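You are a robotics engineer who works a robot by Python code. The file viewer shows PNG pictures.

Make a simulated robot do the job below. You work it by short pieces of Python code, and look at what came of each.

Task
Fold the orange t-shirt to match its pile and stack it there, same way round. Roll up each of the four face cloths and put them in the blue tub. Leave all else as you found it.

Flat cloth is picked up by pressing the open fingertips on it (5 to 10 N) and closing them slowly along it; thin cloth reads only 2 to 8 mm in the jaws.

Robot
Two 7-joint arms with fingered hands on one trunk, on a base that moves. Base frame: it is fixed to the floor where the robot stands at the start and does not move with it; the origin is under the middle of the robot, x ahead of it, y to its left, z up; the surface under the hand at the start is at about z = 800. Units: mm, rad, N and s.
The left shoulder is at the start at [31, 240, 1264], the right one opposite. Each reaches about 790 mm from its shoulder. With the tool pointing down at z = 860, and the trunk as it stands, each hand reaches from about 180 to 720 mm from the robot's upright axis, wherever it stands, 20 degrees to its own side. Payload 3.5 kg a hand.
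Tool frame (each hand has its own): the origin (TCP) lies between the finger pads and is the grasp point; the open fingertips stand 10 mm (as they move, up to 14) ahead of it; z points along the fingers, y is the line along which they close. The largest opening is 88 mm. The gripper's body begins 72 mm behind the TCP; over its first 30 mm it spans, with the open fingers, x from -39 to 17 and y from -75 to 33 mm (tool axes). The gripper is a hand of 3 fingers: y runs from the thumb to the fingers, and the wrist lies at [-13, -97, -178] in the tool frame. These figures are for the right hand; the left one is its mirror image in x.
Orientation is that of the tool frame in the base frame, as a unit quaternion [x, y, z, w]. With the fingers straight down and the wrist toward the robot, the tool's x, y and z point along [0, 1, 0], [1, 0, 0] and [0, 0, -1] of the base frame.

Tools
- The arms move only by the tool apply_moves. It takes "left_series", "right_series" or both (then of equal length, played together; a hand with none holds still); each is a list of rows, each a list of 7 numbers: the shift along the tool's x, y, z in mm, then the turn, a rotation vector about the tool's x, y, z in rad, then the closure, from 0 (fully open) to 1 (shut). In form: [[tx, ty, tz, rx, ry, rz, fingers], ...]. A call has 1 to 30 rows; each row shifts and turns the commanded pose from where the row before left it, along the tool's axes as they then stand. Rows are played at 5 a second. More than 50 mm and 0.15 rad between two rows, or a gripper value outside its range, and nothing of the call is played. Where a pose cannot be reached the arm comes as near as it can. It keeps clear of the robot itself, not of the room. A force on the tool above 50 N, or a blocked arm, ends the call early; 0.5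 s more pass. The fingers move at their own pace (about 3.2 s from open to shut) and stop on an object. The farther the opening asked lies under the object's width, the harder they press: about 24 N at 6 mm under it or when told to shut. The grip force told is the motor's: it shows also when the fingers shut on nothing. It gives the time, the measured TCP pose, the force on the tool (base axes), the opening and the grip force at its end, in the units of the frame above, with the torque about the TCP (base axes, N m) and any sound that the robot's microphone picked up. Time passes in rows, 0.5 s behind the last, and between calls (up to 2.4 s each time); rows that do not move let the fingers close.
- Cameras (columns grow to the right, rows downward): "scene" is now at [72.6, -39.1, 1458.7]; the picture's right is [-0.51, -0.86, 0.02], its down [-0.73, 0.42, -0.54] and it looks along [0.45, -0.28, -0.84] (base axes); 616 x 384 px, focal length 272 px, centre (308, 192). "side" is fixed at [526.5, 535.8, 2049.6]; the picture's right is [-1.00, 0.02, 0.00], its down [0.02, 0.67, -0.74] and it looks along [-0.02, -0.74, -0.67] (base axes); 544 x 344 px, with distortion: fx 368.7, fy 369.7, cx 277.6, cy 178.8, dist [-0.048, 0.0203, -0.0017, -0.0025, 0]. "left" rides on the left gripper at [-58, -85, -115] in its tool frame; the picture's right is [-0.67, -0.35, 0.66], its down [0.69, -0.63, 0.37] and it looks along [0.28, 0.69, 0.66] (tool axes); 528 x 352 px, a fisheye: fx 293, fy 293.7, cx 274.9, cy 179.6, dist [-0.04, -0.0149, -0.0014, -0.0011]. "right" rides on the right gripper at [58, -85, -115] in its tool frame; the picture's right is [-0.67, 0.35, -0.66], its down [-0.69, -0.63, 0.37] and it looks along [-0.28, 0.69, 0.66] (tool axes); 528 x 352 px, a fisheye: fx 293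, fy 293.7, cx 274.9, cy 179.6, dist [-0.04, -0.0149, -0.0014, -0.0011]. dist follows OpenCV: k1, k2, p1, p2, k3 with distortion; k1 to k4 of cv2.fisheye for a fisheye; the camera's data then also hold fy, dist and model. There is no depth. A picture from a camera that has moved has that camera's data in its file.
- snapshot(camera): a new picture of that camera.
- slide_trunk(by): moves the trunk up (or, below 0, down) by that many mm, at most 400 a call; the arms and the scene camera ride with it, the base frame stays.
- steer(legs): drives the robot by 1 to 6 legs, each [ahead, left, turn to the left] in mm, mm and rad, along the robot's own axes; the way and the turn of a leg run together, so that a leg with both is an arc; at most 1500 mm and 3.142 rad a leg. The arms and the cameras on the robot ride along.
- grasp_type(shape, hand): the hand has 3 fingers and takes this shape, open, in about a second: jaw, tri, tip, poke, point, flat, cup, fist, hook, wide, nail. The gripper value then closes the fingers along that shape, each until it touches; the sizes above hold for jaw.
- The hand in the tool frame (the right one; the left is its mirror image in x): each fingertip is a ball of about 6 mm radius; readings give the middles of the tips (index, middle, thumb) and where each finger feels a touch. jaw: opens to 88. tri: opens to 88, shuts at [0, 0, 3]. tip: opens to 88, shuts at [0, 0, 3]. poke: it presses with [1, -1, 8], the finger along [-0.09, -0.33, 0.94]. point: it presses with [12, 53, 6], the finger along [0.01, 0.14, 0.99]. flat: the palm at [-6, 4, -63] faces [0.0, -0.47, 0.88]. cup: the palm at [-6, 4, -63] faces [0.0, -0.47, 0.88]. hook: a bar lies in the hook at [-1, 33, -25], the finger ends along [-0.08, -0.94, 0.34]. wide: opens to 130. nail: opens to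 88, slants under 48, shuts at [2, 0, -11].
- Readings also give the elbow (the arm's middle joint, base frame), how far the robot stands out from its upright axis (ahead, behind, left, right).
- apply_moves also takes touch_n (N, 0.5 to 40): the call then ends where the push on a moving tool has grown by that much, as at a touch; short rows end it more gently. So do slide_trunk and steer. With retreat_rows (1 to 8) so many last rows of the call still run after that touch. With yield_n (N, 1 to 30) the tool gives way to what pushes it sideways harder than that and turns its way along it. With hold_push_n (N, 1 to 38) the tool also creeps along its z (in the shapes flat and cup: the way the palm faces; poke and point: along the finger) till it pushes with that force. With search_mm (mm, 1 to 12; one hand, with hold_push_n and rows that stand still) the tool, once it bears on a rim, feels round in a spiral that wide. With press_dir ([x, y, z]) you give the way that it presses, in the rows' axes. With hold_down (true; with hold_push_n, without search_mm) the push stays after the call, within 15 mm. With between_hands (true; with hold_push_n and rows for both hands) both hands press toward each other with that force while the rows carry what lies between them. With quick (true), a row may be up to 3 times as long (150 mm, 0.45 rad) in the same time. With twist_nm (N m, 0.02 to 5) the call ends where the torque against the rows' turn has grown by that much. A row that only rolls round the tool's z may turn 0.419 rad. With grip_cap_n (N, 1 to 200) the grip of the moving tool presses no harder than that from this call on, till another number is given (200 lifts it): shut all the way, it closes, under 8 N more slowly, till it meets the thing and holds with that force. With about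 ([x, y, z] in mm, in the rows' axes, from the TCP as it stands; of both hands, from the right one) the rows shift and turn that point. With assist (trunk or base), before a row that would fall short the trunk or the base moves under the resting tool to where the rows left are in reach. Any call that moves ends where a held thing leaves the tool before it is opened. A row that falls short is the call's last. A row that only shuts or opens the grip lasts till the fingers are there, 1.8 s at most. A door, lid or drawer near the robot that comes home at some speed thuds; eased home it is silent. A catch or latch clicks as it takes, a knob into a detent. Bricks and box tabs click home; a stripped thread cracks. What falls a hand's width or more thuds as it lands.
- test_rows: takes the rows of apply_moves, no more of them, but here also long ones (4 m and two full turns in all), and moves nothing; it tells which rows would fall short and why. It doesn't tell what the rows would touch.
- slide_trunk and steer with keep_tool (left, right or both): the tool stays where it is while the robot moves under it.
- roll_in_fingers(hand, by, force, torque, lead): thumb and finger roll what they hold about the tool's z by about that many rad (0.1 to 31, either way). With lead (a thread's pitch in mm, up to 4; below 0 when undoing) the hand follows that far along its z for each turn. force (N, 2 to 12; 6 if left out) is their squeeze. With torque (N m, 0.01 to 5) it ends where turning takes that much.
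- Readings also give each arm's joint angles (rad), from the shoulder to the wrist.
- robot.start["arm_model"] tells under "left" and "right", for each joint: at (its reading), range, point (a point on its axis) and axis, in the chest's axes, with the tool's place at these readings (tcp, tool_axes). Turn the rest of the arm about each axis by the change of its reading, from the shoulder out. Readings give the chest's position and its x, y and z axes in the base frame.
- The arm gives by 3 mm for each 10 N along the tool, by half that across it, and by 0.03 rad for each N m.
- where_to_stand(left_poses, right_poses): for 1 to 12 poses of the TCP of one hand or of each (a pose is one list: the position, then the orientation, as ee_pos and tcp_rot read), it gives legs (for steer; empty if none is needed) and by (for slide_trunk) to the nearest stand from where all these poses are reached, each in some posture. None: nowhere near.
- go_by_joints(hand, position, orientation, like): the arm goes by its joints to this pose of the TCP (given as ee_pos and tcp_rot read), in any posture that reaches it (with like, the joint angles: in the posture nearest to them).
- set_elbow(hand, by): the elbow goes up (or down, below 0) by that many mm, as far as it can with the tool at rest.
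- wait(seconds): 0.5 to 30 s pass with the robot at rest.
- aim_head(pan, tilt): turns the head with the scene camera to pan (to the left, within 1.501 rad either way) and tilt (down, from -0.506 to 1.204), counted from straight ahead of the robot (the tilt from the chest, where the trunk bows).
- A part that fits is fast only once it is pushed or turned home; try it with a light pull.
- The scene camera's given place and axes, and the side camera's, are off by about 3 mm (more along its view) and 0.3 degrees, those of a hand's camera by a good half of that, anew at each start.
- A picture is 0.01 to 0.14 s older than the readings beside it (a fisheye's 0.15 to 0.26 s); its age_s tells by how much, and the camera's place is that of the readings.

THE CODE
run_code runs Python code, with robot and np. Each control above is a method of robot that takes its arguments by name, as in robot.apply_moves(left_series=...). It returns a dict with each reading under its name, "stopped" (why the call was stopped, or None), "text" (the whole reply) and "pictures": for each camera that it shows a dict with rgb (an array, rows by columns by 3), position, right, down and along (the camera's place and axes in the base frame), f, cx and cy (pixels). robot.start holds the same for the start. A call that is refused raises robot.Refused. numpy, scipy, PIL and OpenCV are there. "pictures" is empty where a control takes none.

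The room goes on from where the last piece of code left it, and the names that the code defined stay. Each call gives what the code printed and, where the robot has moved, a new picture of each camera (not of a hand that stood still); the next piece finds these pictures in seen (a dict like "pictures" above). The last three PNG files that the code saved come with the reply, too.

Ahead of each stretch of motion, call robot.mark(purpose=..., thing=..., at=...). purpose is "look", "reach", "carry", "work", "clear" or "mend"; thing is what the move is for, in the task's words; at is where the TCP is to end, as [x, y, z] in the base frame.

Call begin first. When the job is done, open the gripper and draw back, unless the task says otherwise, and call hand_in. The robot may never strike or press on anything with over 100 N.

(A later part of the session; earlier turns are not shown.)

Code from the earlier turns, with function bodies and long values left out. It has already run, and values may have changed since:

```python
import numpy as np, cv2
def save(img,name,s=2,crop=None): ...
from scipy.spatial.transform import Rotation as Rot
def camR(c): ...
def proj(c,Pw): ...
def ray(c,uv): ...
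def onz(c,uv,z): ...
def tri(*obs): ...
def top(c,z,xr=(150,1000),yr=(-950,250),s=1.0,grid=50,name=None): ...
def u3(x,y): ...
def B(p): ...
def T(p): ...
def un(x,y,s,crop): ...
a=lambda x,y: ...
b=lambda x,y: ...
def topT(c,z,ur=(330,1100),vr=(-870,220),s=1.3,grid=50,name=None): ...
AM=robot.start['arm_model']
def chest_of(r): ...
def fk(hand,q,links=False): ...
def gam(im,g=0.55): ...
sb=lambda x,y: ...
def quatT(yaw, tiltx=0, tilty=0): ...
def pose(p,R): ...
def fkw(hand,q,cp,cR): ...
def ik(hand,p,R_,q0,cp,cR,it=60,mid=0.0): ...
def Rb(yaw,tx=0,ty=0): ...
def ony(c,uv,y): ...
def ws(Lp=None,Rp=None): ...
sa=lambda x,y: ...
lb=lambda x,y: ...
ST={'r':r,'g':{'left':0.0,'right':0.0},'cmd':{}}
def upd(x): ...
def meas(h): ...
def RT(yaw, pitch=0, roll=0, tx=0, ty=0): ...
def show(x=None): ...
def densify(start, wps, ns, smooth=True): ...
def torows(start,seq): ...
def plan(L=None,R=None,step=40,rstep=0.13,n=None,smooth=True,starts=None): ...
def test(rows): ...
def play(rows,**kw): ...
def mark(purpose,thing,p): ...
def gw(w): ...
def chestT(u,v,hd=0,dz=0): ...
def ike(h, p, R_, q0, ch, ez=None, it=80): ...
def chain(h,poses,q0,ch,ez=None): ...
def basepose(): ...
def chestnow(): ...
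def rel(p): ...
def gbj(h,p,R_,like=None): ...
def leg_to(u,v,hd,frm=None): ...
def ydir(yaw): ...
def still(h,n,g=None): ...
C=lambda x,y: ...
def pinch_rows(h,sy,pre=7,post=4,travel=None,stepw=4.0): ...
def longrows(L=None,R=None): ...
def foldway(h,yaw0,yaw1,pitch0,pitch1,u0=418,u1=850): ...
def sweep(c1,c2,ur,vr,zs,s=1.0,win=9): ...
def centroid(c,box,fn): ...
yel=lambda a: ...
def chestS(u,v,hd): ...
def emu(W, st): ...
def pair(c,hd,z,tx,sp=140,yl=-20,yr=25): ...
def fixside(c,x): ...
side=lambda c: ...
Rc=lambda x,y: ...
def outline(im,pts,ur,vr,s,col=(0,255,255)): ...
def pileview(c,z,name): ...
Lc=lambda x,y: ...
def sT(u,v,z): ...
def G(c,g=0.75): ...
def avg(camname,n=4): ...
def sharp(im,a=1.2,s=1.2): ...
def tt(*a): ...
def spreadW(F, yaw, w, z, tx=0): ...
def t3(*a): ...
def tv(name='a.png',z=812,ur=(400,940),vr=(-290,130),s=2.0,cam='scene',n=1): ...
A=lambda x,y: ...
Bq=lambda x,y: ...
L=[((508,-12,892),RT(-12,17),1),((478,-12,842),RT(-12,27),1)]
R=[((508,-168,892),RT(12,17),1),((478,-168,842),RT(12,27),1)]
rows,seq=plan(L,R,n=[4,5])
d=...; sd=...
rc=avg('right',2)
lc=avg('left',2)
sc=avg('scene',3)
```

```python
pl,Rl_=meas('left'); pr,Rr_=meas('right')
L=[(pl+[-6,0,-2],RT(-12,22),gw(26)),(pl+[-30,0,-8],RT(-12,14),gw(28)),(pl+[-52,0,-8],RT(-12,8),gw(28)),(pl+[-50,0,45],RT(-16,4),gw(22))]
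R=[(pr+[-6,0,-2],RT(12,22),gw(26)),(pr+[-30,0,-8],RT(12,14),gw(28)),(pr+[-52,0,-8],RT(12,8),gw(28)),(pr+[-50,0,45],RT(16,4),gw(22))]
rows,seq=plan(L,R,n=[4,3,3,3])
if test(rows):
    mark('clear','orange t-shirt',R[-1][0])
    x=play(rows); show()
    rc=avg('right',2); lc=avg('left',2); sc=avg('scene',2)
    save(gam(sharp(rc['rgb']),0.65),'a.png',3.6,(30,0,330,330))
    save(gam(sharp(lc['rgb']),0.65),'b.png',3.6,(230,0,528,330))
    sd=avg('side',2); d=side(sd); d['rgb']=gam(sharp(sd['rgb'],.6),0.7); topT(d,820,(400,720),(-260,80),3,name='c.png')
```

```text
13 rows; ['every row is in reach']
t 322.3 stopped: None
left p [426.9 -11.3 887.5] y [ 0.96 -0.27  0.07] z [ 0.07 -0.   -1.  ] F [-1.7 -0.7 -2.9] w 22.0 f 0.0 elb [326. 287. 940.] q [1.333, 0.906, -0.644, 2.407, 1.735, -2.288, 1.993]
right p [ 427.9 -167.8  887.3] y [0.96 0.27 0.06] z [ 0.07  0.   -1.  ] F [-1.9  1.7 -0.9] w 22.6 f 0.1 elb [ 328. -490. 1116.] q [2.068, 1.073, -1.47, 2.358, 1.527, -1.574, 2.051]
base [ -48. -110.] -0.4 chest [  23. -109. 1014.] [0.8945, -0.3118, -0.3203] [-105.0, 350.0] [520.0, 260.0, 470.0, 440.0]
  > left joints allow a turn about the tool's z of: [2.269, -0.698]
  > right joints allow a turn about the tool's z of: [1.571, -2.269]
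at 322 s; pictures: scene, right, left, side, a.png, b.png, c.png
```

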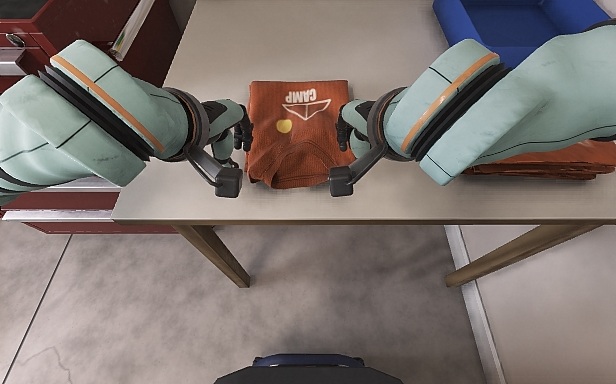

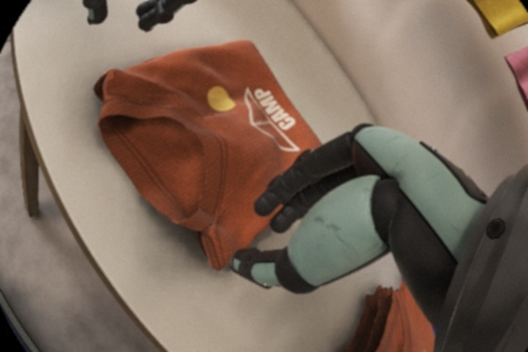

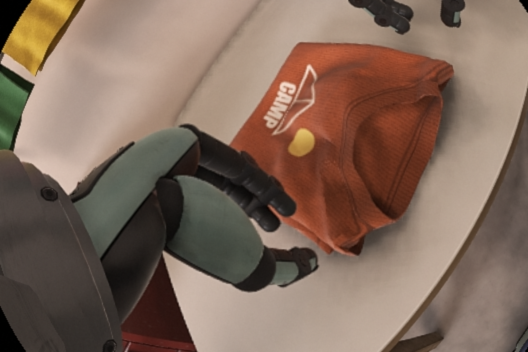

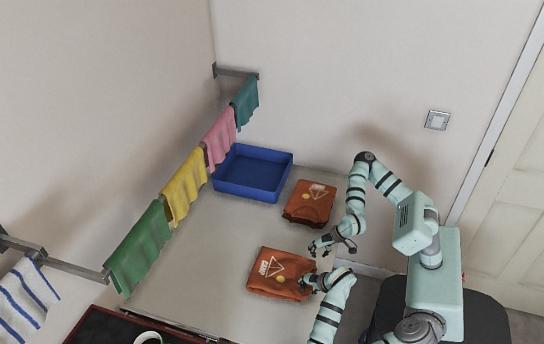

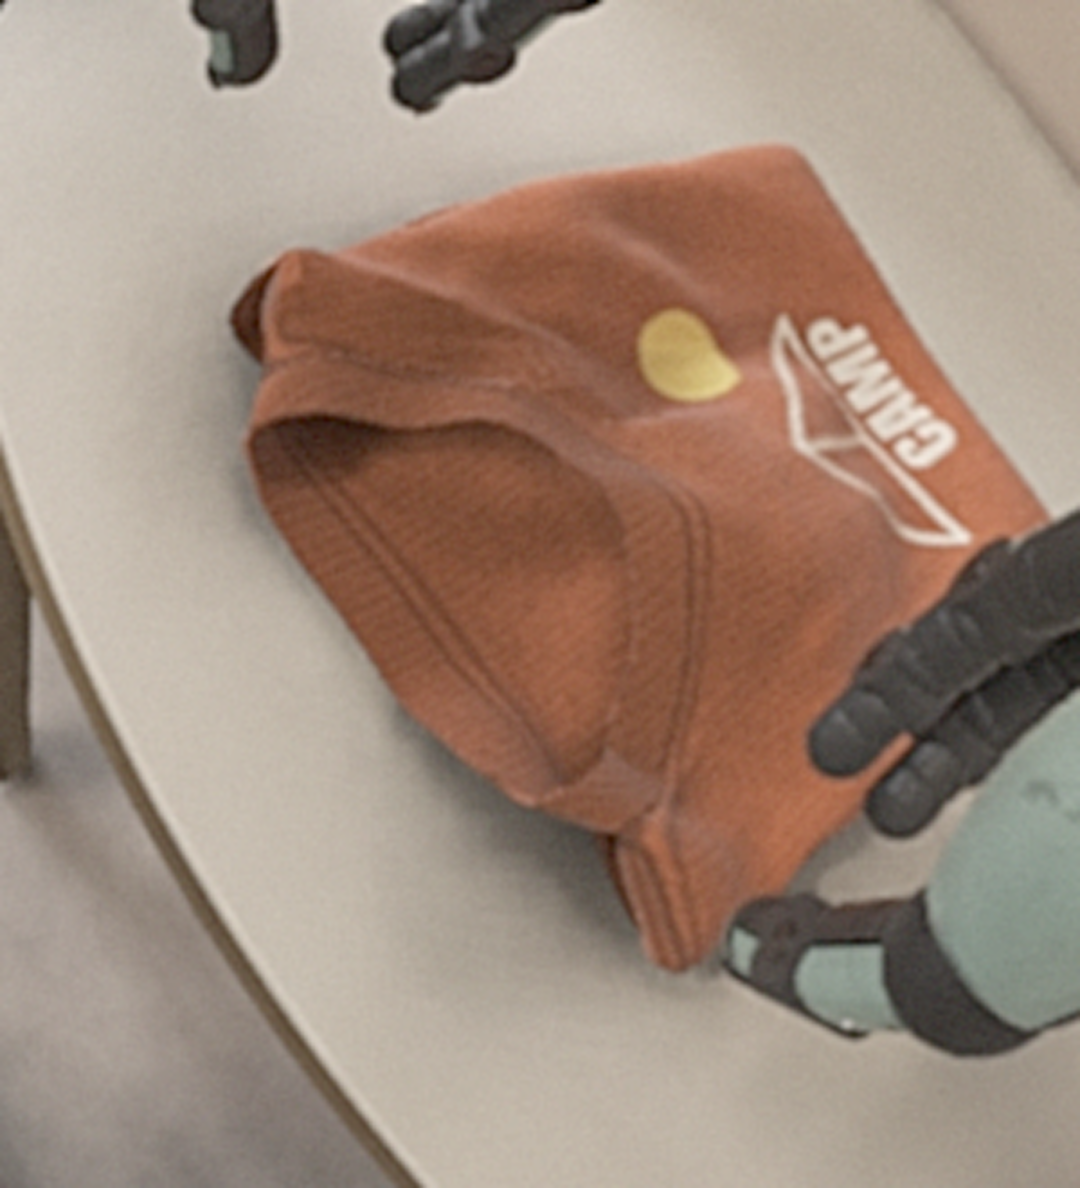

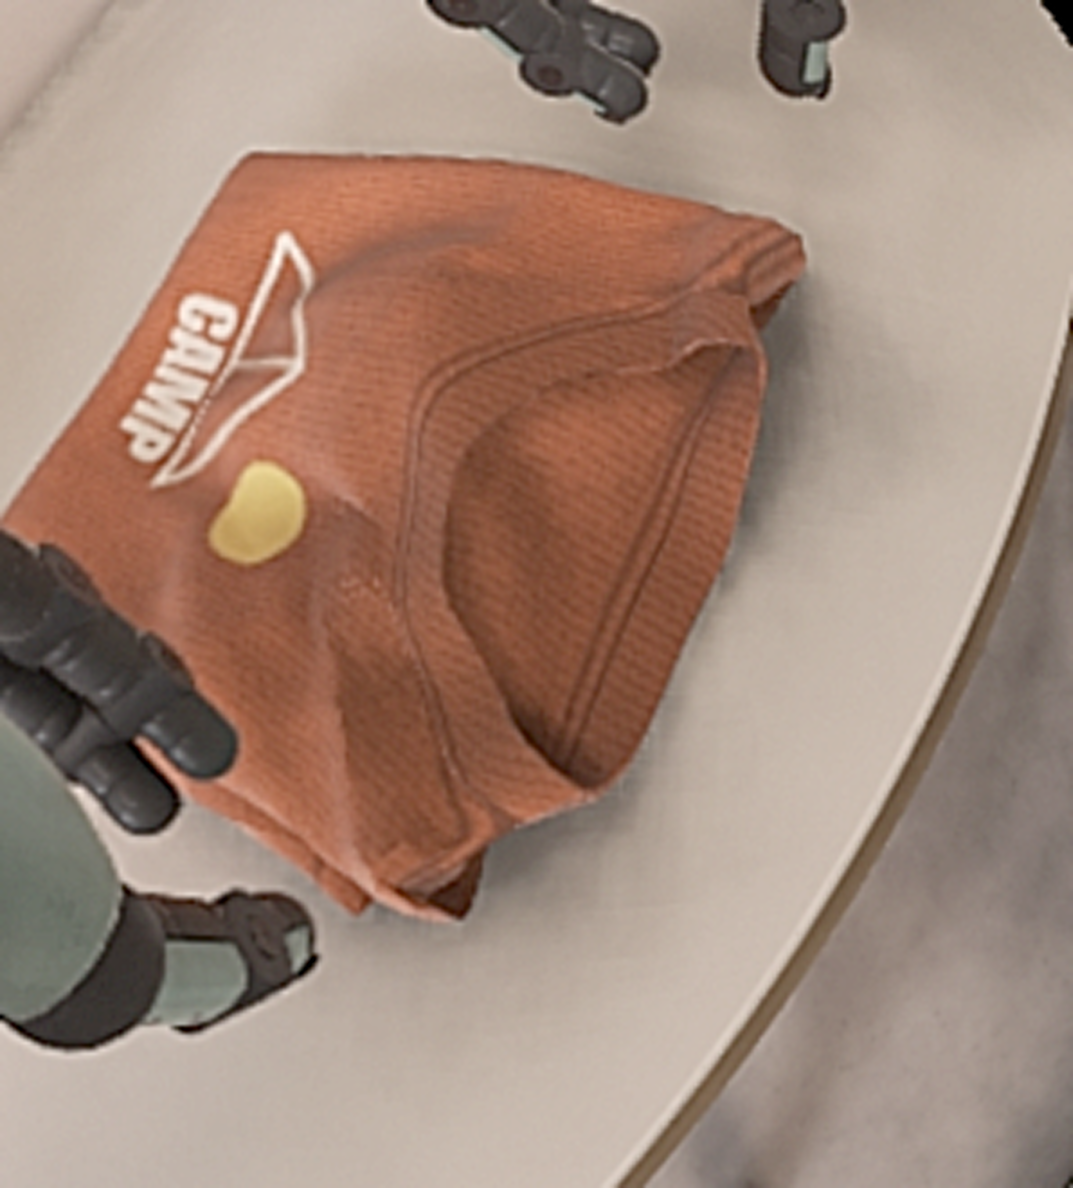

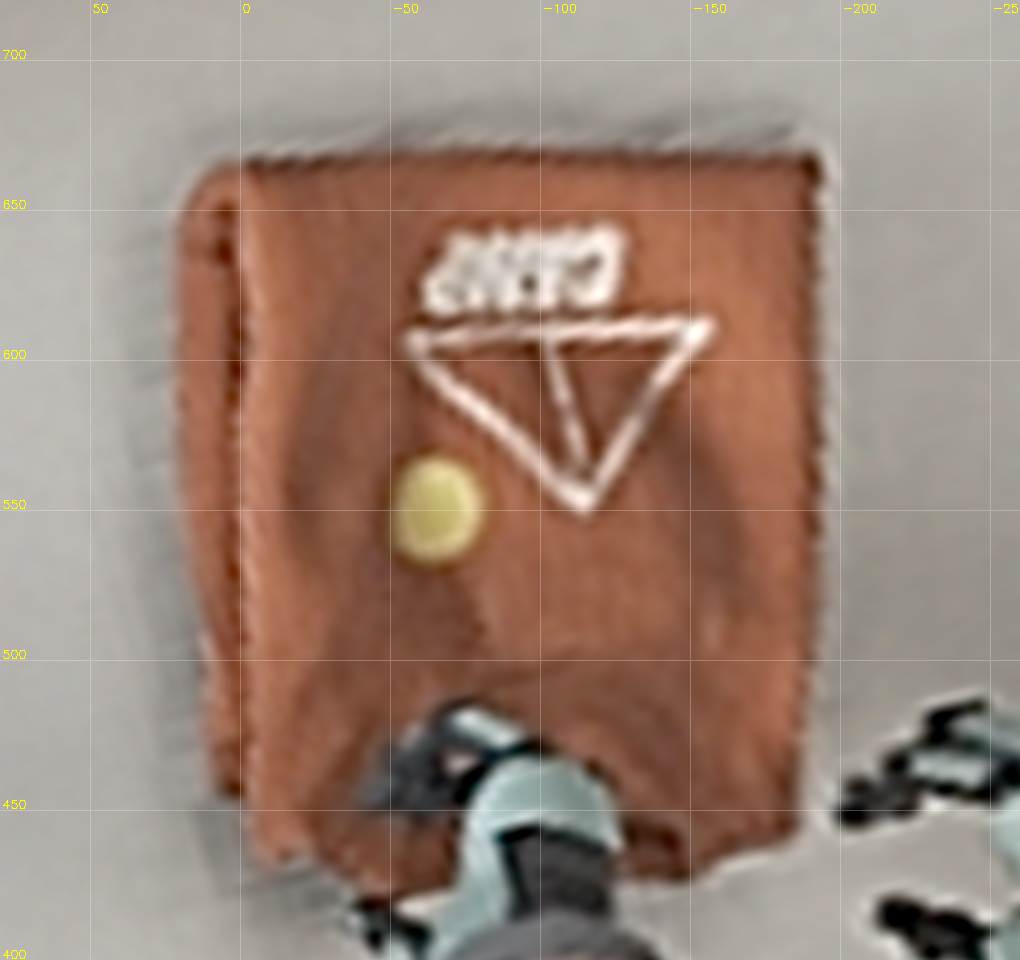

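```python
A=lambda x,y: un(x,y,3.6,(30,0)); Bq=lambda x,y: un(x,y,3.6,(230,0))
for nm,a_,b_ in (('Lsh low',(232,320),(462,918)),('Lsh top',(295,255),(385,893)),('Ltip',(248,440),(597,797)),('Rtip',(530,803),(760,350)),('Rsh',(672,968),(803,255)),('Rcollarbase',(612,838),(750,300)),('sun',(685,355),(258,512)),('apex',(805,448),(303,368))):
    print(nm,t3((rc,A(*a_)),(lc,Bq(*b_))))
print('Lhem',T(onz(lc,Bq(362,912),806)).round(1),T(onz(lc,Bq(362,912),812)).round(1))
Z,Q=sweep(rc,lc,(400,690),(-200,20),list(range(800,872,2)),1.0,7)
print('   v',list(range(0,-191,-15)))
for u in range(660,409,-15):
    print(u,[int(Z[690-u,20-v]) if Q[690-u,20-v]>.45 else 0 for v in range(0,-191,-15)])
d=dict(sc); d['rgb']=gam(sharp(sc['rgb'],.6),0.7); topT(d,825,(390,700),(-240,60),3.4,name='a.png')
d=dict(lc); d['rgb']=gam(sharp(lc['rgb'],.6),0.7); topT(d,822,(390,700),(-240,60),3.4,name='b.png')
d=dict(rc); d['rgb']=gam(sharp(rc['rgb'],.6),0.7); topT(d,822,(390,700),(-240,60),3.4,name='c.png')
```

```text
Lsh low (array([427.9, -15.8, 815.1]), [0.5, 0.5])
Lsh top (array([441. , -11.4, 826.6]), [1.2, 1.2])
Ltip (array([414.4, -50. , 822.9]), [0.3, 0.3])
Rtip (array([ 422.2, -139.3,  836.3]), [2.1, 2.1])
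Rsh (array([ 441.1, -185.2,  810.8]), [0.6, 0.6])
Rcollarbase (array([ 434.3, -153.6,  831.9]), [1.0, 1.0])
sun (array([541.1, -64.2, 825.3]), [0.7, 0.7])
apex (array([ 549.2, -103.6,  834.4]), [0.3, 0.3])
Lhem [456.   -0.9 806. ] [451.7  -2.2 812. ]
   v [0, -15, -30, -45, -60, -75, -90, -105, -120, -135, -150, -165, -180]
660 [0, 0, 832, 836, 836, 834, 818, 820, 834, 0, 0, 0, 0]
645 [0, 0, 840, 842, 842, 842, 820, 822, 826, 802, 0, 0, 0]
630 [822, 0, 846, 848, 850, 850, 818, 820, 802, 810, 0, 0, 0]
615 [826, 0, 0, 854, 854, 856, 816, 818, 812, 818, 822, 0, 0]
600 [822, 832, 0, 860, 860, 864, 0, 0, 0, 818, 0, 854, 0]
585 [826, 834, 0, 866, 864, 870, 0, 0, 0, 0, 0, 0, 0]
570 [828, 832, 870, 822, 870, 870, 832, 830, 828, 0, 0, 0, 0]
555 [828, 834, 822, 824, 822, 824, 836, 832, 830, 832, 862, 0, 826]
540 [0, 832, 828, 824, 824, 822, 840, 836, 0, 840, 864, 822, 830]
525 [820, 0, 868, 824, 824, 822, 0, 0, 842, 0, 860, 860, 0]
510 [0, 0, 0, 826, 826, 824, 826, 840, 842, 840, 860, 0, 822]
495 [0, 0, 822, 826, 826, 826, 826, 0, 844, 836, 862, 0, 822]
480 [0, 826, 828, 826, 826, 828, 826, 826, 840, 834, 858, 824, 824]
465 [0, 826, 828, 824, 826, 826, 826, 826, 832, 828, 828, 0, 862]
450 [0, 0, 828, 822, 820, 820, 0, 0, 824, 824, 0, 0, 0]
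435 [0, 828, 826, 824, 822, 800, 800, 800, 800, 806, 828, 800, 0]
420 [800, 824, 826, 826, 826, 800, 800, 806, 800, 804, 800, 800, 800]
at 322 s; pictures: a.png, b.png, c.png
```

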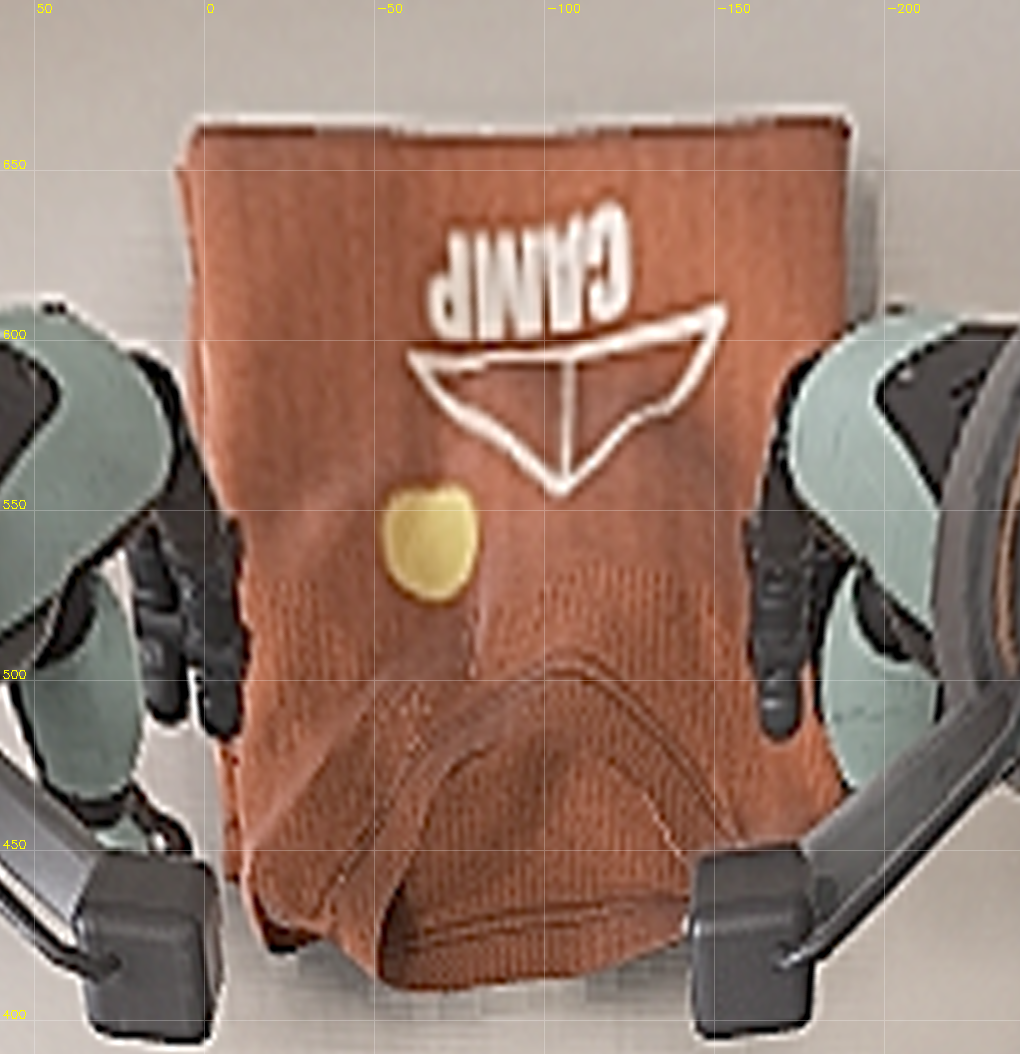

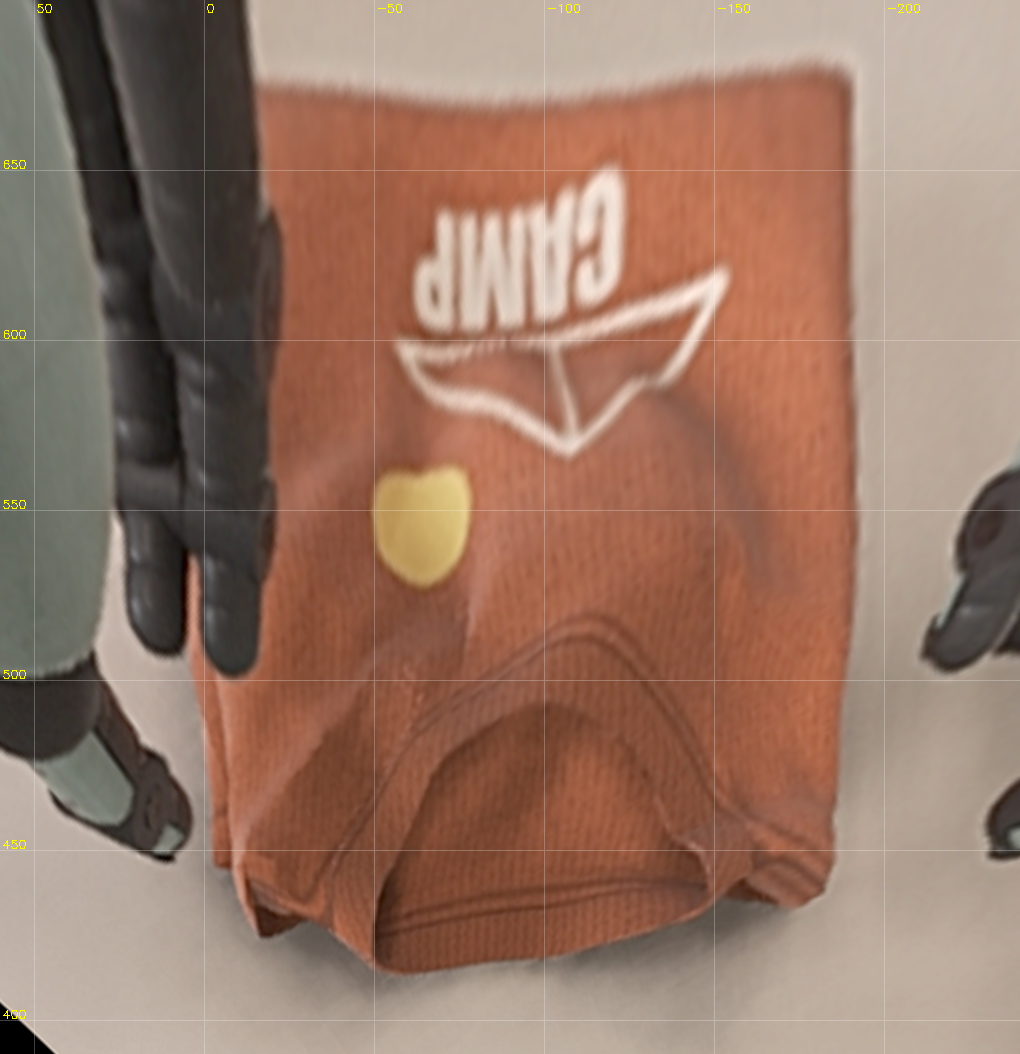

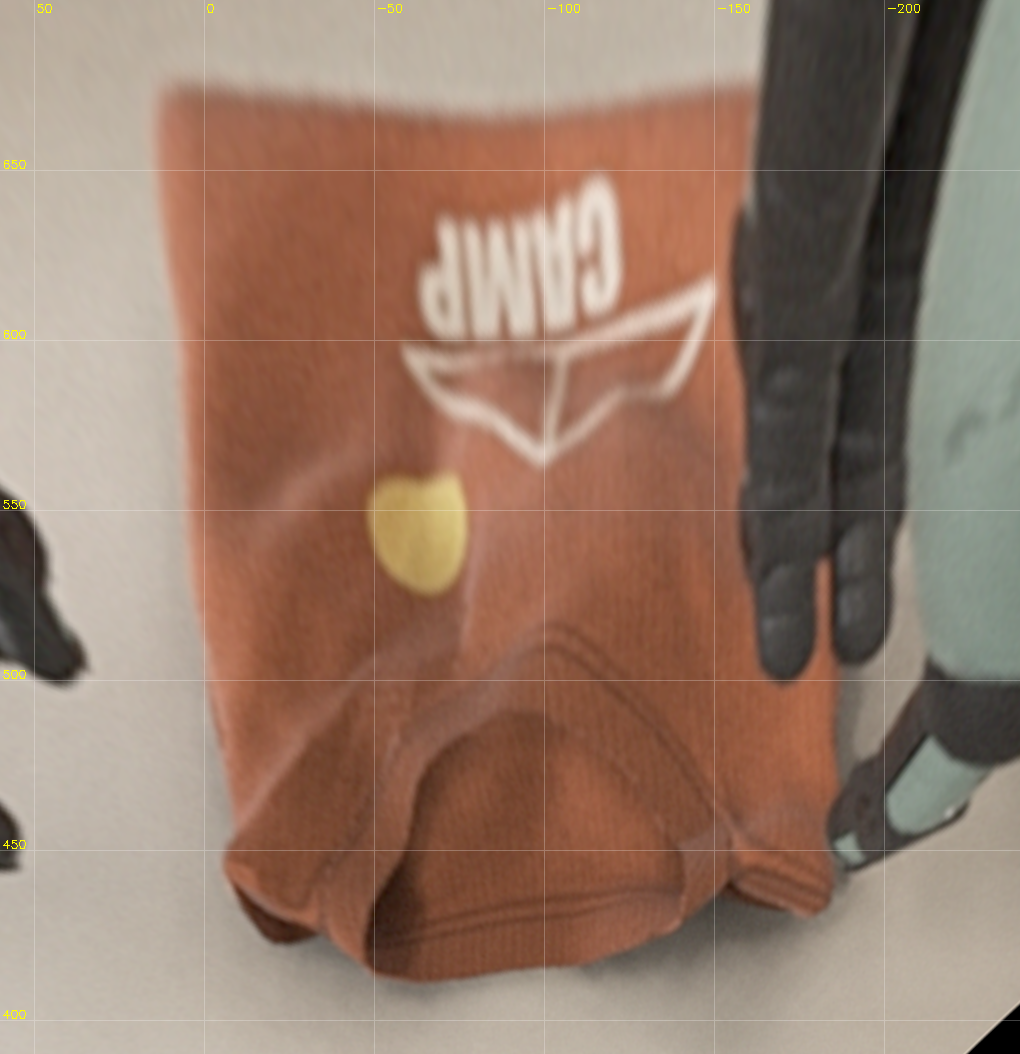

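```python
import time
def chest_at(u,v,hd,lev):
    # lev: 0 (start), -120, -230 : measured chest offsets
    tab={0:(0,1262,0.0),-120:(25,1138,8.9),-230:(73,1015,18.6)}
    ks=sorted(tab); f=[np.interp(lev,ks,[tab[k][i] for k in ks]) for i in range(3)]
    cR=Rot.from_euler('z',hd,degrees=True).as_matrix()@Rot.from_euler('y',f[2],degrees=True).as_matrix()
    return np.array([u,v,0])+ydir(hd)*f[0]+[0,0,f[1]],cR
print(chestnow(), chest_at(-48,-110,0,-230))
print(robot.start['text'][:1500])
print({h:AM[h]['range'] for h in AM})
```

```text
(array([  22.51759171, -109.03429765, 1014.1       ]), array([[ 9.47283343e-01,  1.99082499e-03,  3.20270369e-01],
       [-1.93866017e-03,  1.00000267e+00, -4.25211118e-04],
       [-3.20300000e-01, -2.00000000e-04,  9.47300000e-01]])) (array([  25., -110., 1015.]), array([[ 0.94776841,  0.        ,  0.31895931],
       [ 0.        ,  1.        ,  0.        ],
       [-0.31895931,  0.        ,  0.94776841]]))
time_s: 0.0
left_ee_pos: [428.5, -38.9, 958.5]
left_tcp_rot: [0.707, 0.707, -0.001, -0.001]
left_wrist_force: [0.0, 0.0, 0.0]
left_ft_torque: [0.0, 0.0, 0.0]
left_grip_width: 87.6
left_finger_force: 0.1
left_shape: jaw
left_fingertips: [[-4.7, 49.4, 2.0], [8.9, 49.8, 2.9], [0.0, -50.0, 1.4]]
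left_joint angles: [0.48, -0.148, -0.625, 1.761, 0.414, -2.094, 1.408]
left_elbow: [164.0, 166.0, 1002.0]
right_ee_pos: [361.6, -428.7, 983.5]
right_tcp_rot: [0.706, 0.708, -0.001, -0.001]
right_wrist_force: [0.0, 0.0, 0.0]
right_ft_torque: [0.0, 0.0, 0.0]
right_grip_width: 87.6
right_finger_force: 0.1
right_shape: jaw
right_fingertips: [[5.3, 49.1, 2.0], [-9.2, 49.8, 3.9], [0.6, -49.5, 0.4]]
right_joint angles: [-0.295, 1.728, -0.145, 2.14, 1.061, -0.682, 1.096]
right_elbow: [31.0, -540.0, 1299.0]
trunk travel left (down, up): [-337.0, 117.0]
robot x, y, heading: [0.4, -2.8, 0.002]
stands out: [490.0, 230.0, 310.0, 610.0]
chest position: [-16.9, -2.5, 1262.1]
chest axes: [[0.9992, 0.0001, -0.0395], [0.0, 1.0, 0.0019], [0.0395, -0.0019, 0.9992]]
head pan, tilt: [-0.532, 0.97]
{'left': [[-1.15192, 2.96706], [-0.40143, 2.56563], [-2.56563, 2.56563], [0.03491, 2.51327], [-2.86234, 2.86234], [-2.86234, 2.86234], [-3.00197, 3.00197]], 'right': [[-1.15192, 2.96706], [-0.40143, 2.56563], [-2.56563, 2.56563], [0.03491, 2.51327], [-2.86234, 2.86234], [-2.86234, 2.86234], [-3.00197, 3.00197]]}
at 322 s; pictures: none, as the robot has not moved
```

```python
def chest_at(u,v,hd,lev):
    tab={0:(-17,1262,2.3),-120:(25,1138,8.9),-230:(72,1015,18.6)}
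    ks=sorted(tab); f=[np.interp(lev,ks,[tab[k][i] for k in ks]) for i in range(3)]
    cR=Rot.from_euler('z',hd,degrees=True).as_matrix()@Rot.from_euler('y',f[2],degrees=True).as_matrix()
    return np.array([u,v,0])+ydir(hd)*f[0]+[0,0,f[1]],cR
def qnow(h):
    q=ST['r'][h+'_joint angles']; return np.array(q if not isinstance(q,str) else eval(q),float)
def evalpath(h,poses,ch,q0=None):
    q=qnow(h) if q0 is None else q0; out=[]
    lo,hi=np.array(AM[h]['range']).T
    for p,R_ in poses:
        q,e,pts=ike(h,p,R_,q,ch,None,it=40); out.append((e,min((q-lo).min(),(hi-q).min()),q[3],pts[3]))
    return out,q
def pairP(c,hd,z,pt,sp=150,yl=-12,yr=12):
    # pitch about the pair's own cross axis
    Rz=Rot.from_euler('z',hd,degrees=True).as_matrix(); d=ydir(hd+90)*sp/2; c=np.array([c[0],c[1],z],float)
    return (c+d,Rz@RT(yl,pt),1),(c-d,Rz@RT(yr,pt),1)
t0=time.time()
for lev in (-120,-40):
 for (bu,bv,hd) in ((120,-60,-50),(120,-130,-50),(120,-200,-50),(120,-100,-62),(120,-170,-62),(120,-240,-62),(120,-170,-75)):
  ch=chest_at(bu,bv,hd,lev); res=[]
  for k,h in enumerate(('left','right')):
    b=np.array([bu,bv,0]); P=[pairP((b+ydir(hd)*560)[:2],hd,1075,15)[k]]
    P+=[pairP(c,a,z,pt,yr=yr_,yl=-15)[k] for c,a,z,pt,yr_ in (((520,-610),(hd-90)/2,1075,15,18),((533,-610),-90,1065,15,22),((533,-510),-90,975,18,22),((533,-412),-90,885,20,22),((533,-360),-90,880,10,22))]
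    o,q=evalpath(h,[(p,R_) for p,R_,g in P],ch)
    res.append(h[0]+' e'+str([round(a[0]) for a in o])+' q4'+str([round(float(a[2]),1) for a in o])+' m%.2f'%min(a[1] for a in o))
  print(lev,bu,bv,hd,*res)
print(time.time()-t0)
```

```text
-120 120 -60 -50 l e[0, 0, 0, 0, 0, 0] q4[2.0, 1.1, 0.5, 1.4, 1.7, 1.8] m0.45 r e[0, 0, 0, 0, 0, 0] q4[2.0, 1.6, 1.5, 1.7, 1.7, 1.7] m0.04
-120 120 -130 -50 l e[0, 0, 0, 0, 0, 0] q4[2.0, 1.5, 1.1, 1.6, 1.9, 2.0] m0.54 r e[0, 0, 0, 0, 0, 0] q4[2.0, 1.8, 1.7, 1.8, 1.7, 1.7] m0.03
-120 120 -200 -50 l e[0, 0, 0, 0, 0, 0] q4[2.0, 1.8, 1.5, 1.9, 2.0, 2.1] m0.41 r e[0, 0, 0, 0, 0, 0] q4[2.0, 1.9, 1.8, 1.8, 1.6, 1.5] m0.03
-120 120 -100 -62 l e[0, 0, 0, 0, 0, 0] q4[2.0, 1.5, 1.3, 1.8, 2.0, 2.1] m0.46 r e[0, 0, 0, 0, 0, 0] q4[2.0, 1.4, 1.3, 1.5, 1.5, 1.5] m0.16
-120 120 -170 -62 l e[0, 0, 0, 0, 0, 0] q4[2.0, 1.8, 1.6, 2.0, 2.1, 2.2] m0.34 r e[0, 0, 0, 0, 0, 0] q4[2.0, 1.6, 1.5, 1.6, 1.4, 1.4] m0.06
-120 120 -240 -62 l e[0, 0, 0, 0, 0, 0] q4[2.0, 2.0, 1.8, 2.1, 2.2, 2.3] m0.26 r e[0, 0, 0, 0, 14, 19] q4[2.0, 1.7, 1.6, 1.6, 1.4, 1.4] m0.03
-120 120 -170 -75 l e[0, 0, 0, 0, 0, 0] q4[2.0, 1.9, 1.8, 2.1, 2.2, 2.3] m0.24 r e[0, 0, 0, 0, 13, 20] q4[2.0, 1.3, 1.2, 1.3, 1.4, 1.4] m0.03
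-40 120 -60 -50 l e[0, 0, 15, 43, 76, 92] q4[1.9, 0.9, 0.2, 0.1, 0.1, 0.1] m0.03 r e[0, 0, 0, 0, 0, 0] q4[1.9, 1.5, 1.4, 1.5, 1.4, 1.5] m0.19
-40 120 -130 -50 l e[0, 0, 0, 0, 0, 0] q4[1.9, 1.4, 0.9, 1.4, 1.6, 1.7] m0.63 r e[0, 0, 0, 0, 0, 0] q4[1.9, 1.7, 1.6, 1.6, 1.4, 1.4] m0.03
-40 120 -200 -50 l e[0, 0, 0, 0, 0, 0] q4[1.9, 1.7, 1.3, 1.7, 1.8, 1.9] m0.63 r e[0, 0, 0, 0, 0, 0] q4[1.9, 1.8, 1.7, 1.6, 1.3, 1.3] m0.03
-40 120 -100 -62 l e[0, 0, 0, 0, 0, 0] q4[1.9, 1.4, 1.1, 1.6, 1.7, 1.8] m0.63 r e[0, 0, 0, 0, 0, 0] q4[1.9, 1.3, 1.2, 1.3, 1.2, 1.3] m0.20
-40 120 -170 -62 l e[0, 0, 0, 0, 0, 0] q4[1.9, 1.7, 1.5, 1.8, 1.9, 2.0] m0.56 r e[0, 0, 0, 0, 0, 0] q4[1.9, 1.5, 1.4, 1.4, 1.2, 1.2] m0.05
-40 120 -240 -62 l e[0, 0, 0, 0, 0, 0] q4[1.9, 2.0, 1.7, 2.0, 2.0, 2.0] m0.49 r e[0, 0, 0, 0, 19, 30] q4[1.9, 1.6, 1.5, 1.4, 1.3, 1.4] m0.03
-40 120 -170 -75 l e[0, 0, 0, 0, 0, 0] q4[1.9, 1.9, 1.7, 2.0, 2.0, 2.0] m0.46 r e[0, 0, 0, 0, 26, 33] q4[1.9, 1.2, 1.1, 1.2, 1.2, 1.3] m0.03
8.277095079421997
at 322 s; pictures: none, as the robot has not moved
```

```python
print(ST['r']['left_fingertips'],ST['r']['right_fingertips'],ST['r']['left_grip_width'])
def tzw(w): return float(np.interp(w,[0,12,22,35,50,66,88],[3,4.6,5.6,6.4,6.2,5,1.5]))
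def scoop(F,R_,w,zt=806.):
    # TCP for opening w with the finger tips above F (u,v) and the thumb ball's centre at height zt
    y,z=R_[:,1],R_[:,2]; f=y*(w/2+6)+z*tzw(w); t=-y*(w/2+6)+z*tzw(w)
    return np.array([F[0]-f[0],F[1]-f[1],zt-t[2]])
FL,FR=(486,-24),(486,-169); RL=RT(-10,20); RR=RT(10,20)
pL=scoop(FL,RL,66,812); pR=scoop(FR,RR,66,812); print(pL,pR,scoop(FL,RL,10))
rows,seq=plan([(pL+[-3,0,35],RL,gw(66)),(pL,RL,gw(66))],[(pR+[-3,0,35],RR,gw(66)),(pR,RR,gw(66))],n=[7,4])
if test(rows):
    mark('reach','orange t-shirt',pR)
    x=play(rows); show()
    print(ST['r']['left_fingertips'],ST['r']['right_fingertips'])
```

```text
[[-4.8, 17.6, 4.2], [8.9, 16.9, 3.3], [-0.3, -18.0, 2.5]] [[4.5, 16.8, 3.3], [-8.7, 17.7, 3.1], [0.3, -17.4, 3.0]] 22.0
[448.19865273 -17.22772107 829.83460257] [ 448.19865273 -175.77227893  829.83460257] [474.33833035 -22.08987005 813.77706633]
11 rows; ['every row is in reach']
t 324.9 stopped: None
left p [448.9 -17.9 829. ] y [ 0.93 -0.18  0.33] z [ 0.34  0.   -0.94] F [-0.1 -0.6  0.6] w 68.1 f 0.0 elb [296. 281. 868.] q [1.101, 0.808, -0.827, 2.456, 1.018, -2.19, 1.925]
right p [ 448.6 -176.2  829.8] y [0.92 0.18 0.34] z [ 0.34 -0.   -0.94] F [-1.9  0.3  0.8] w 67.3 f 0.0 elb [ 351. -471. 1061.] q [1.894, 0.948, -1.642, 2.426, 1.077, -1.883, 2.468]
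base [ -48. -110.] -0.4 chest [  22. -109. 1015.] [0.8948, -0.3119, -0.3194] [-105.0, 350.0] [550.0, 260.0, 460.0, 430.0]
  > left joints allow a turn about the tool's z of: [5.585, -1.047]
  > right joints allow a turn about the tool's z of: [0.349, -1.222]
[[-4.7, 39.4, 4.2], [9.7, 38.7, 3.2], [0.1, -39.8, 3.0]] [[5.2, 37.5, 3.7], [-10.3, 39.1, 3.1], [-0.3, -40.4, 3.6]]
at 325 s; pictures: scene, right, left, side
```

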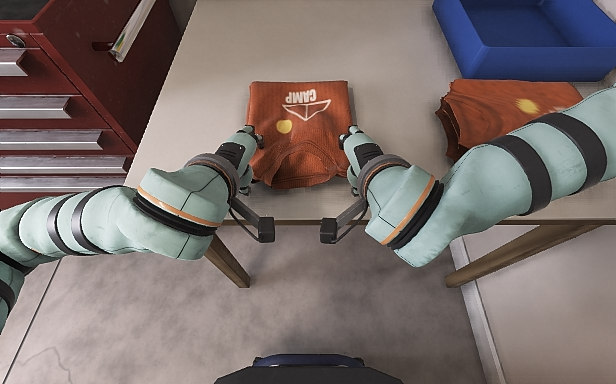

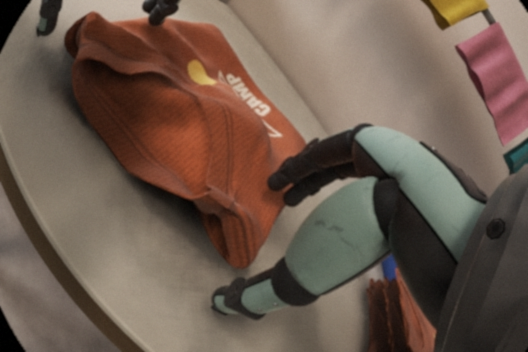

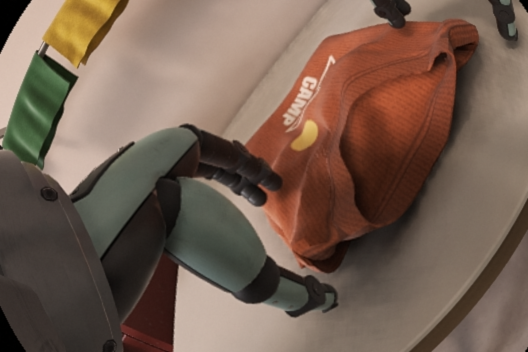

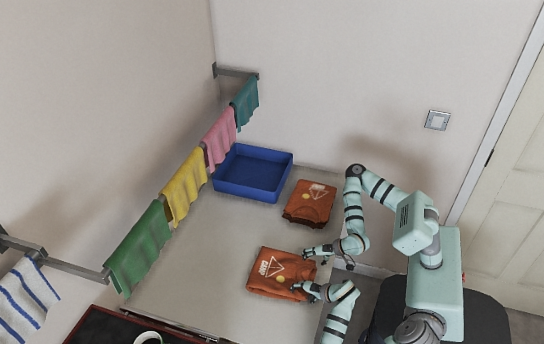

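```python
def tzw(w): return 3.3
def scoop_rows(h,pre=4,post=4,w1=10,stepw=4.0,fix=1.0):
    p,R_=meas(h); g=ST['g'][h]; w=88*(1-g); rows=[[0,0,0,0,0,0,g]]*pre
    ws=list(np.arange(w-stepw,12.4,-stepw))+[w1]
    y=R_[:,1]; wp=w
    for i,x_ in enumerate(ws):
        d=(wp-x_)/2; wp=x_
        v=np.array([y[0]*d*fix,y[1]*d*fix,-abs(y[2])*d]); t=R_.T@v
        rows.append([float(t[0]),float(t[1]),float(t[2]),0,0,0,gw(x_) if i<len(ws)-1 else 1.0])
    return rows+[[0,0,0,0,0,0,1.0]]*post
mark('reach','orange t-shirt',(474,-171,813))
x=play({'left':scoop_rows('left'),'right':scoop_rows('right')},hold_push_n=6); show()
```

```text
t 329.8 stopped: None
left p [477.2 -23.9 814. ] y [ 0.92 -0.18  0.34] z [ 0.34  0.   -0.94] F [-0.9 -1.   6. ] w 7.2 f 23.5 elb [298. 280. 868.] q [1.108, 0.806, -0.857, 2.339, 0.895, -2.012, 1.817]
right p [ 474.7 -171.8  816.3] y [0.92 0.18 0.34] z [ 0.35 -0.   -0.94] F [-3.5  0.7  4.3] w 6.7 f 24.1 elb [ 354. -470. 1049.] q [1.854, 0.932, -1.642, 2.318, 0.99, -1.777, 2.374]
base [ -48. -110.] -0.4 chest [  21. -110. 1015.] [0.8952, -0.3121, -0.3181] [-105.0, 350.0] [560.0, 260.0, 460.0, 430.0]
  > left_mean force: [-0.78, 0.68, 6.06]
  > right_mean force: [-3.43, 1.68, 3.4]
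  > left joints allow a turn about the tool's z of: [5.585, -1.222]
  > right joints allow a turn about the tool's z of: [0.349, -1.396]
at 330 s; pictures: scene, right, left, side
```

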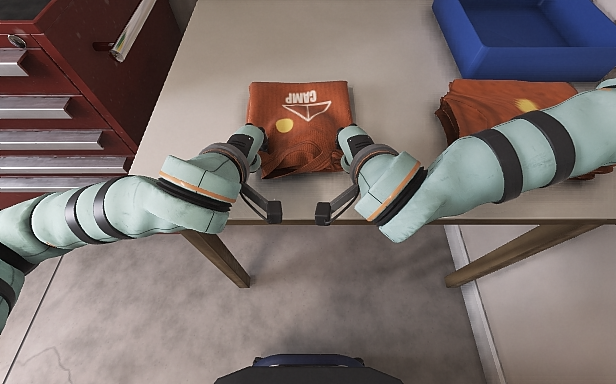

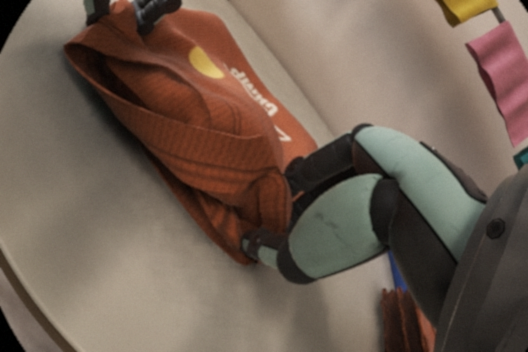

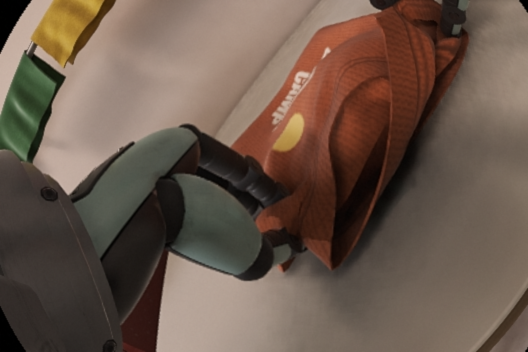

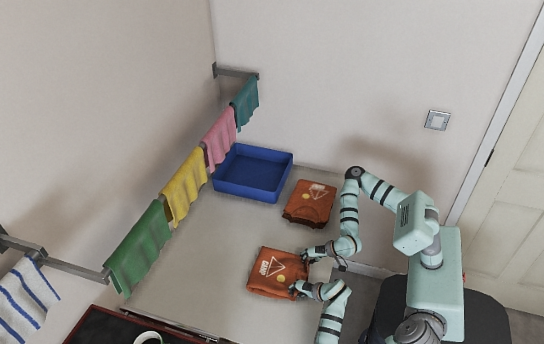

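```python
rc=avg('right',2); lc=avg('left',2)
save(gam(sharp(rc['rgb']),0.55),'a.png',4,(50,0,330,290))
save(gam(sharp(lc['rgb']),0.55),'b.png',4,(220,0,500,290))
```

```text
at 331 s; pictures: a.png, b.png
```

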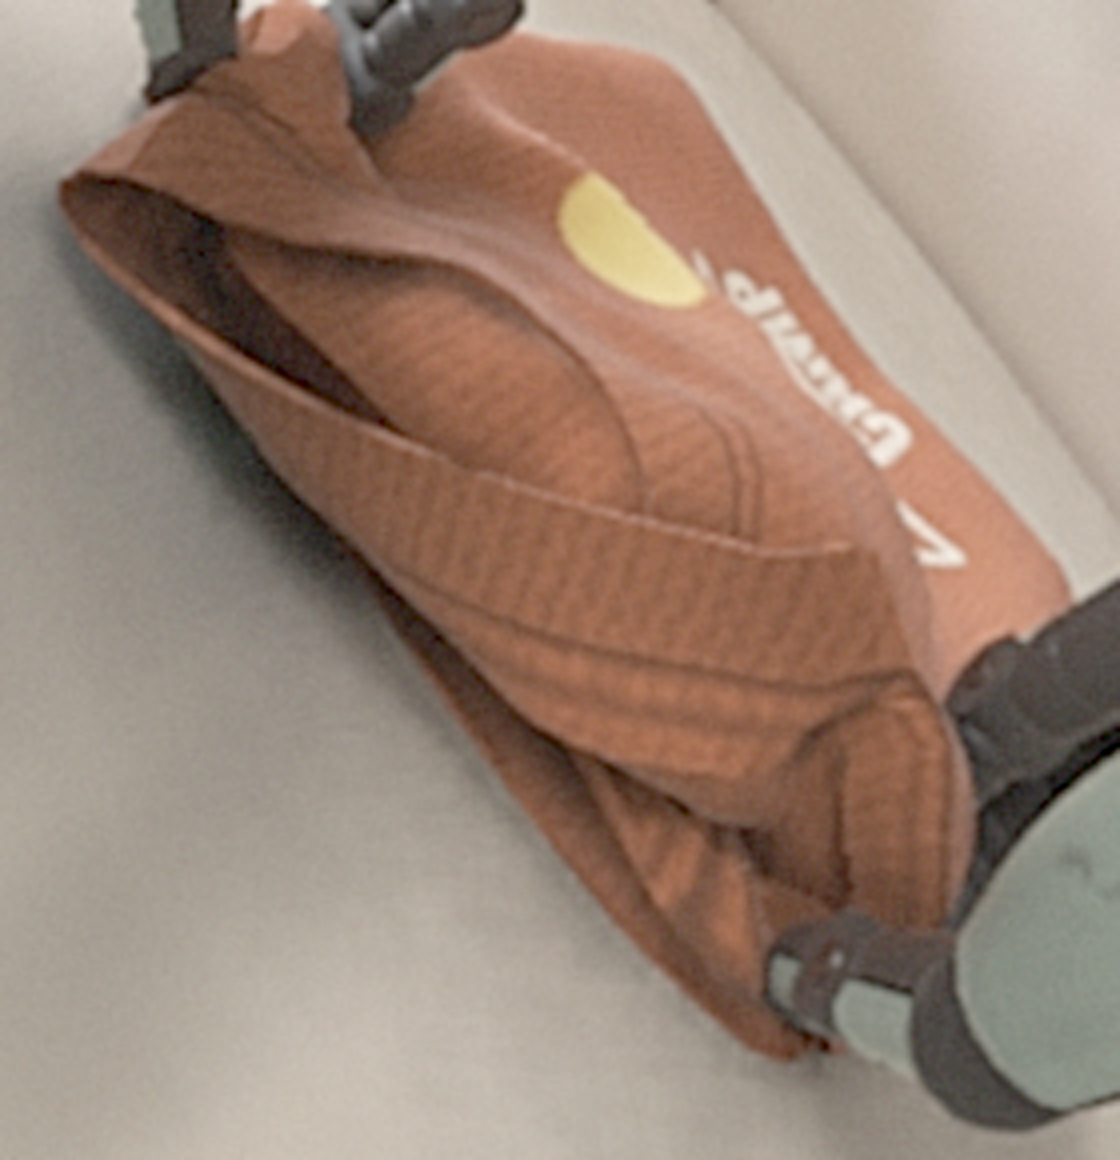

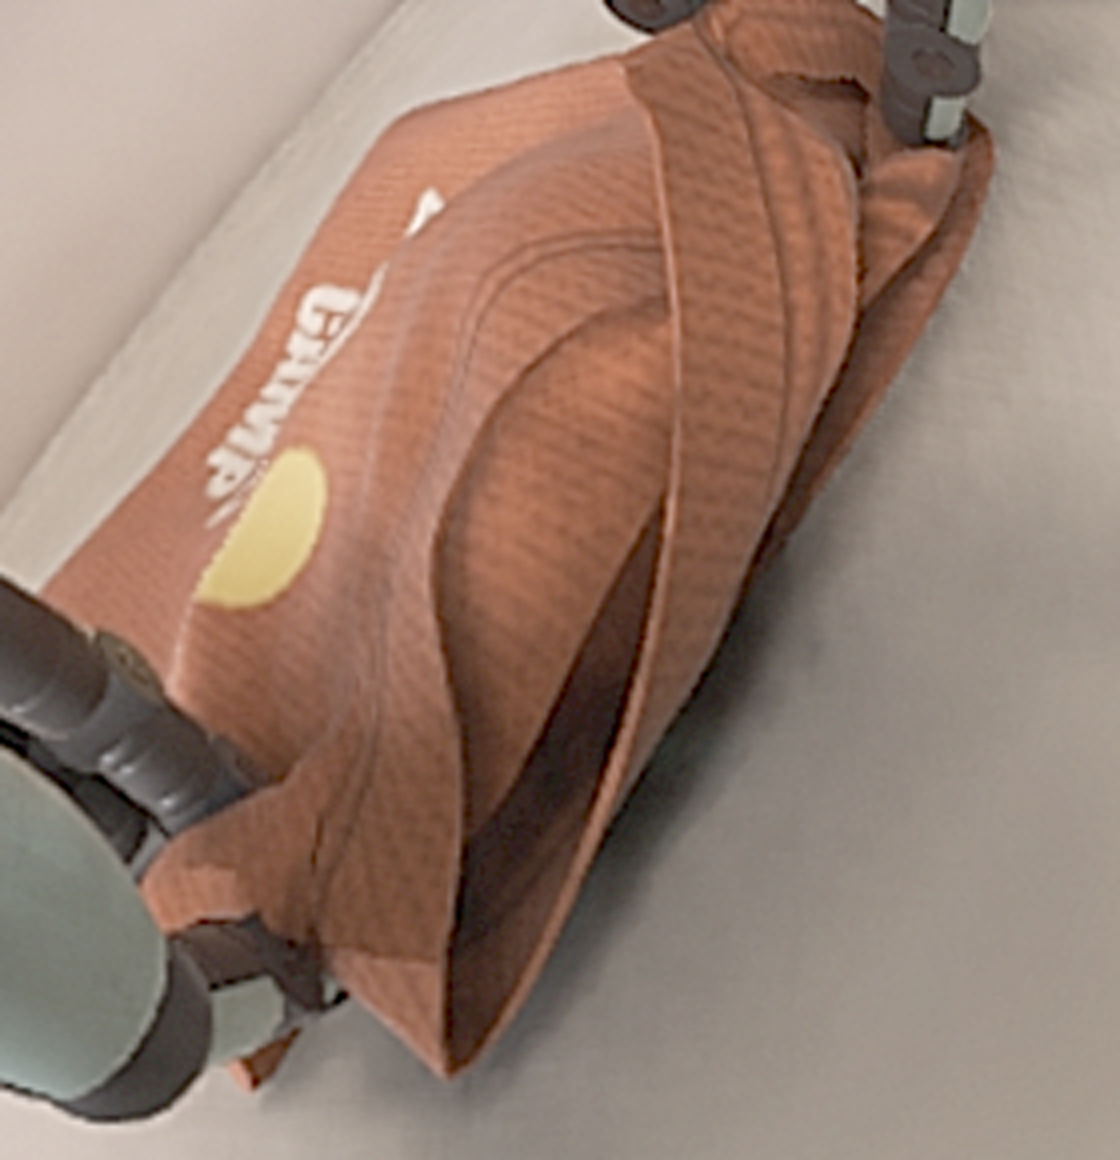

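```python
pl,Rl_=meas('left'); pr,Rr_=meas('right')
L=[(pl+[3,0,18],Rl_,1),(pl+[12,0,46],RT(-10,16),1)]; R=[(pr+[3,0,18],Rr_,1),(pr+[14,0,44],RT(10,16),1)]
rows,seq=plan(L,R,n=[3,3])
mark('carry','orange t-shirt',(460,-410,885))
x=play(rows); show()
rc=avg('right',1); lc=avg('left',1)
save(gam(sharp(rc['rgb']),0.55),'a.png',3.4,(30,0,350,340))
save(gam(sharp(lc['rgb']),0.55),'b.png',3.4,(200,0,520,340))
```

```text
t 332.3 stopped: None
left p [490.  -23.4 858.1] y [ 0.95 -0.17  0.28] z [ 0.28 -0.   -0.96] F [ 0.7 -0.2 -2.6] w 5.5 f 24.0 elb [318. 270. 895.] q [1.22, 0.801, -0.738, 2.293, 1.178, -2.124, 1.834]
right p [ 489.2 -171.6  859.2] y [0.95 0.17 0.27] z [ 0.28  0.   -0.96] F [-2.9  0.6  0.2] w 1.2 f 24.1 elb [ 344. -479. 1082.] q [1.95, 1.0, -1.552, 2.272, 1.171, -1.649, 2.206]
base [ -48. -110.] -0.4 chest [  22. -109. 1015.] [0.8948, -0.3119, -0.3194] [-105.0, 350.0] [570.0, 260.0, 450.0, 440.0]
  > left joints allow a turn about the tool's z of: [5.585, -0.349]
  > right joints allow a turn about the tool's z of: [0.524, -1.047]
at 332 s; pictures: scene, right, left, side, a.png, b.png
```

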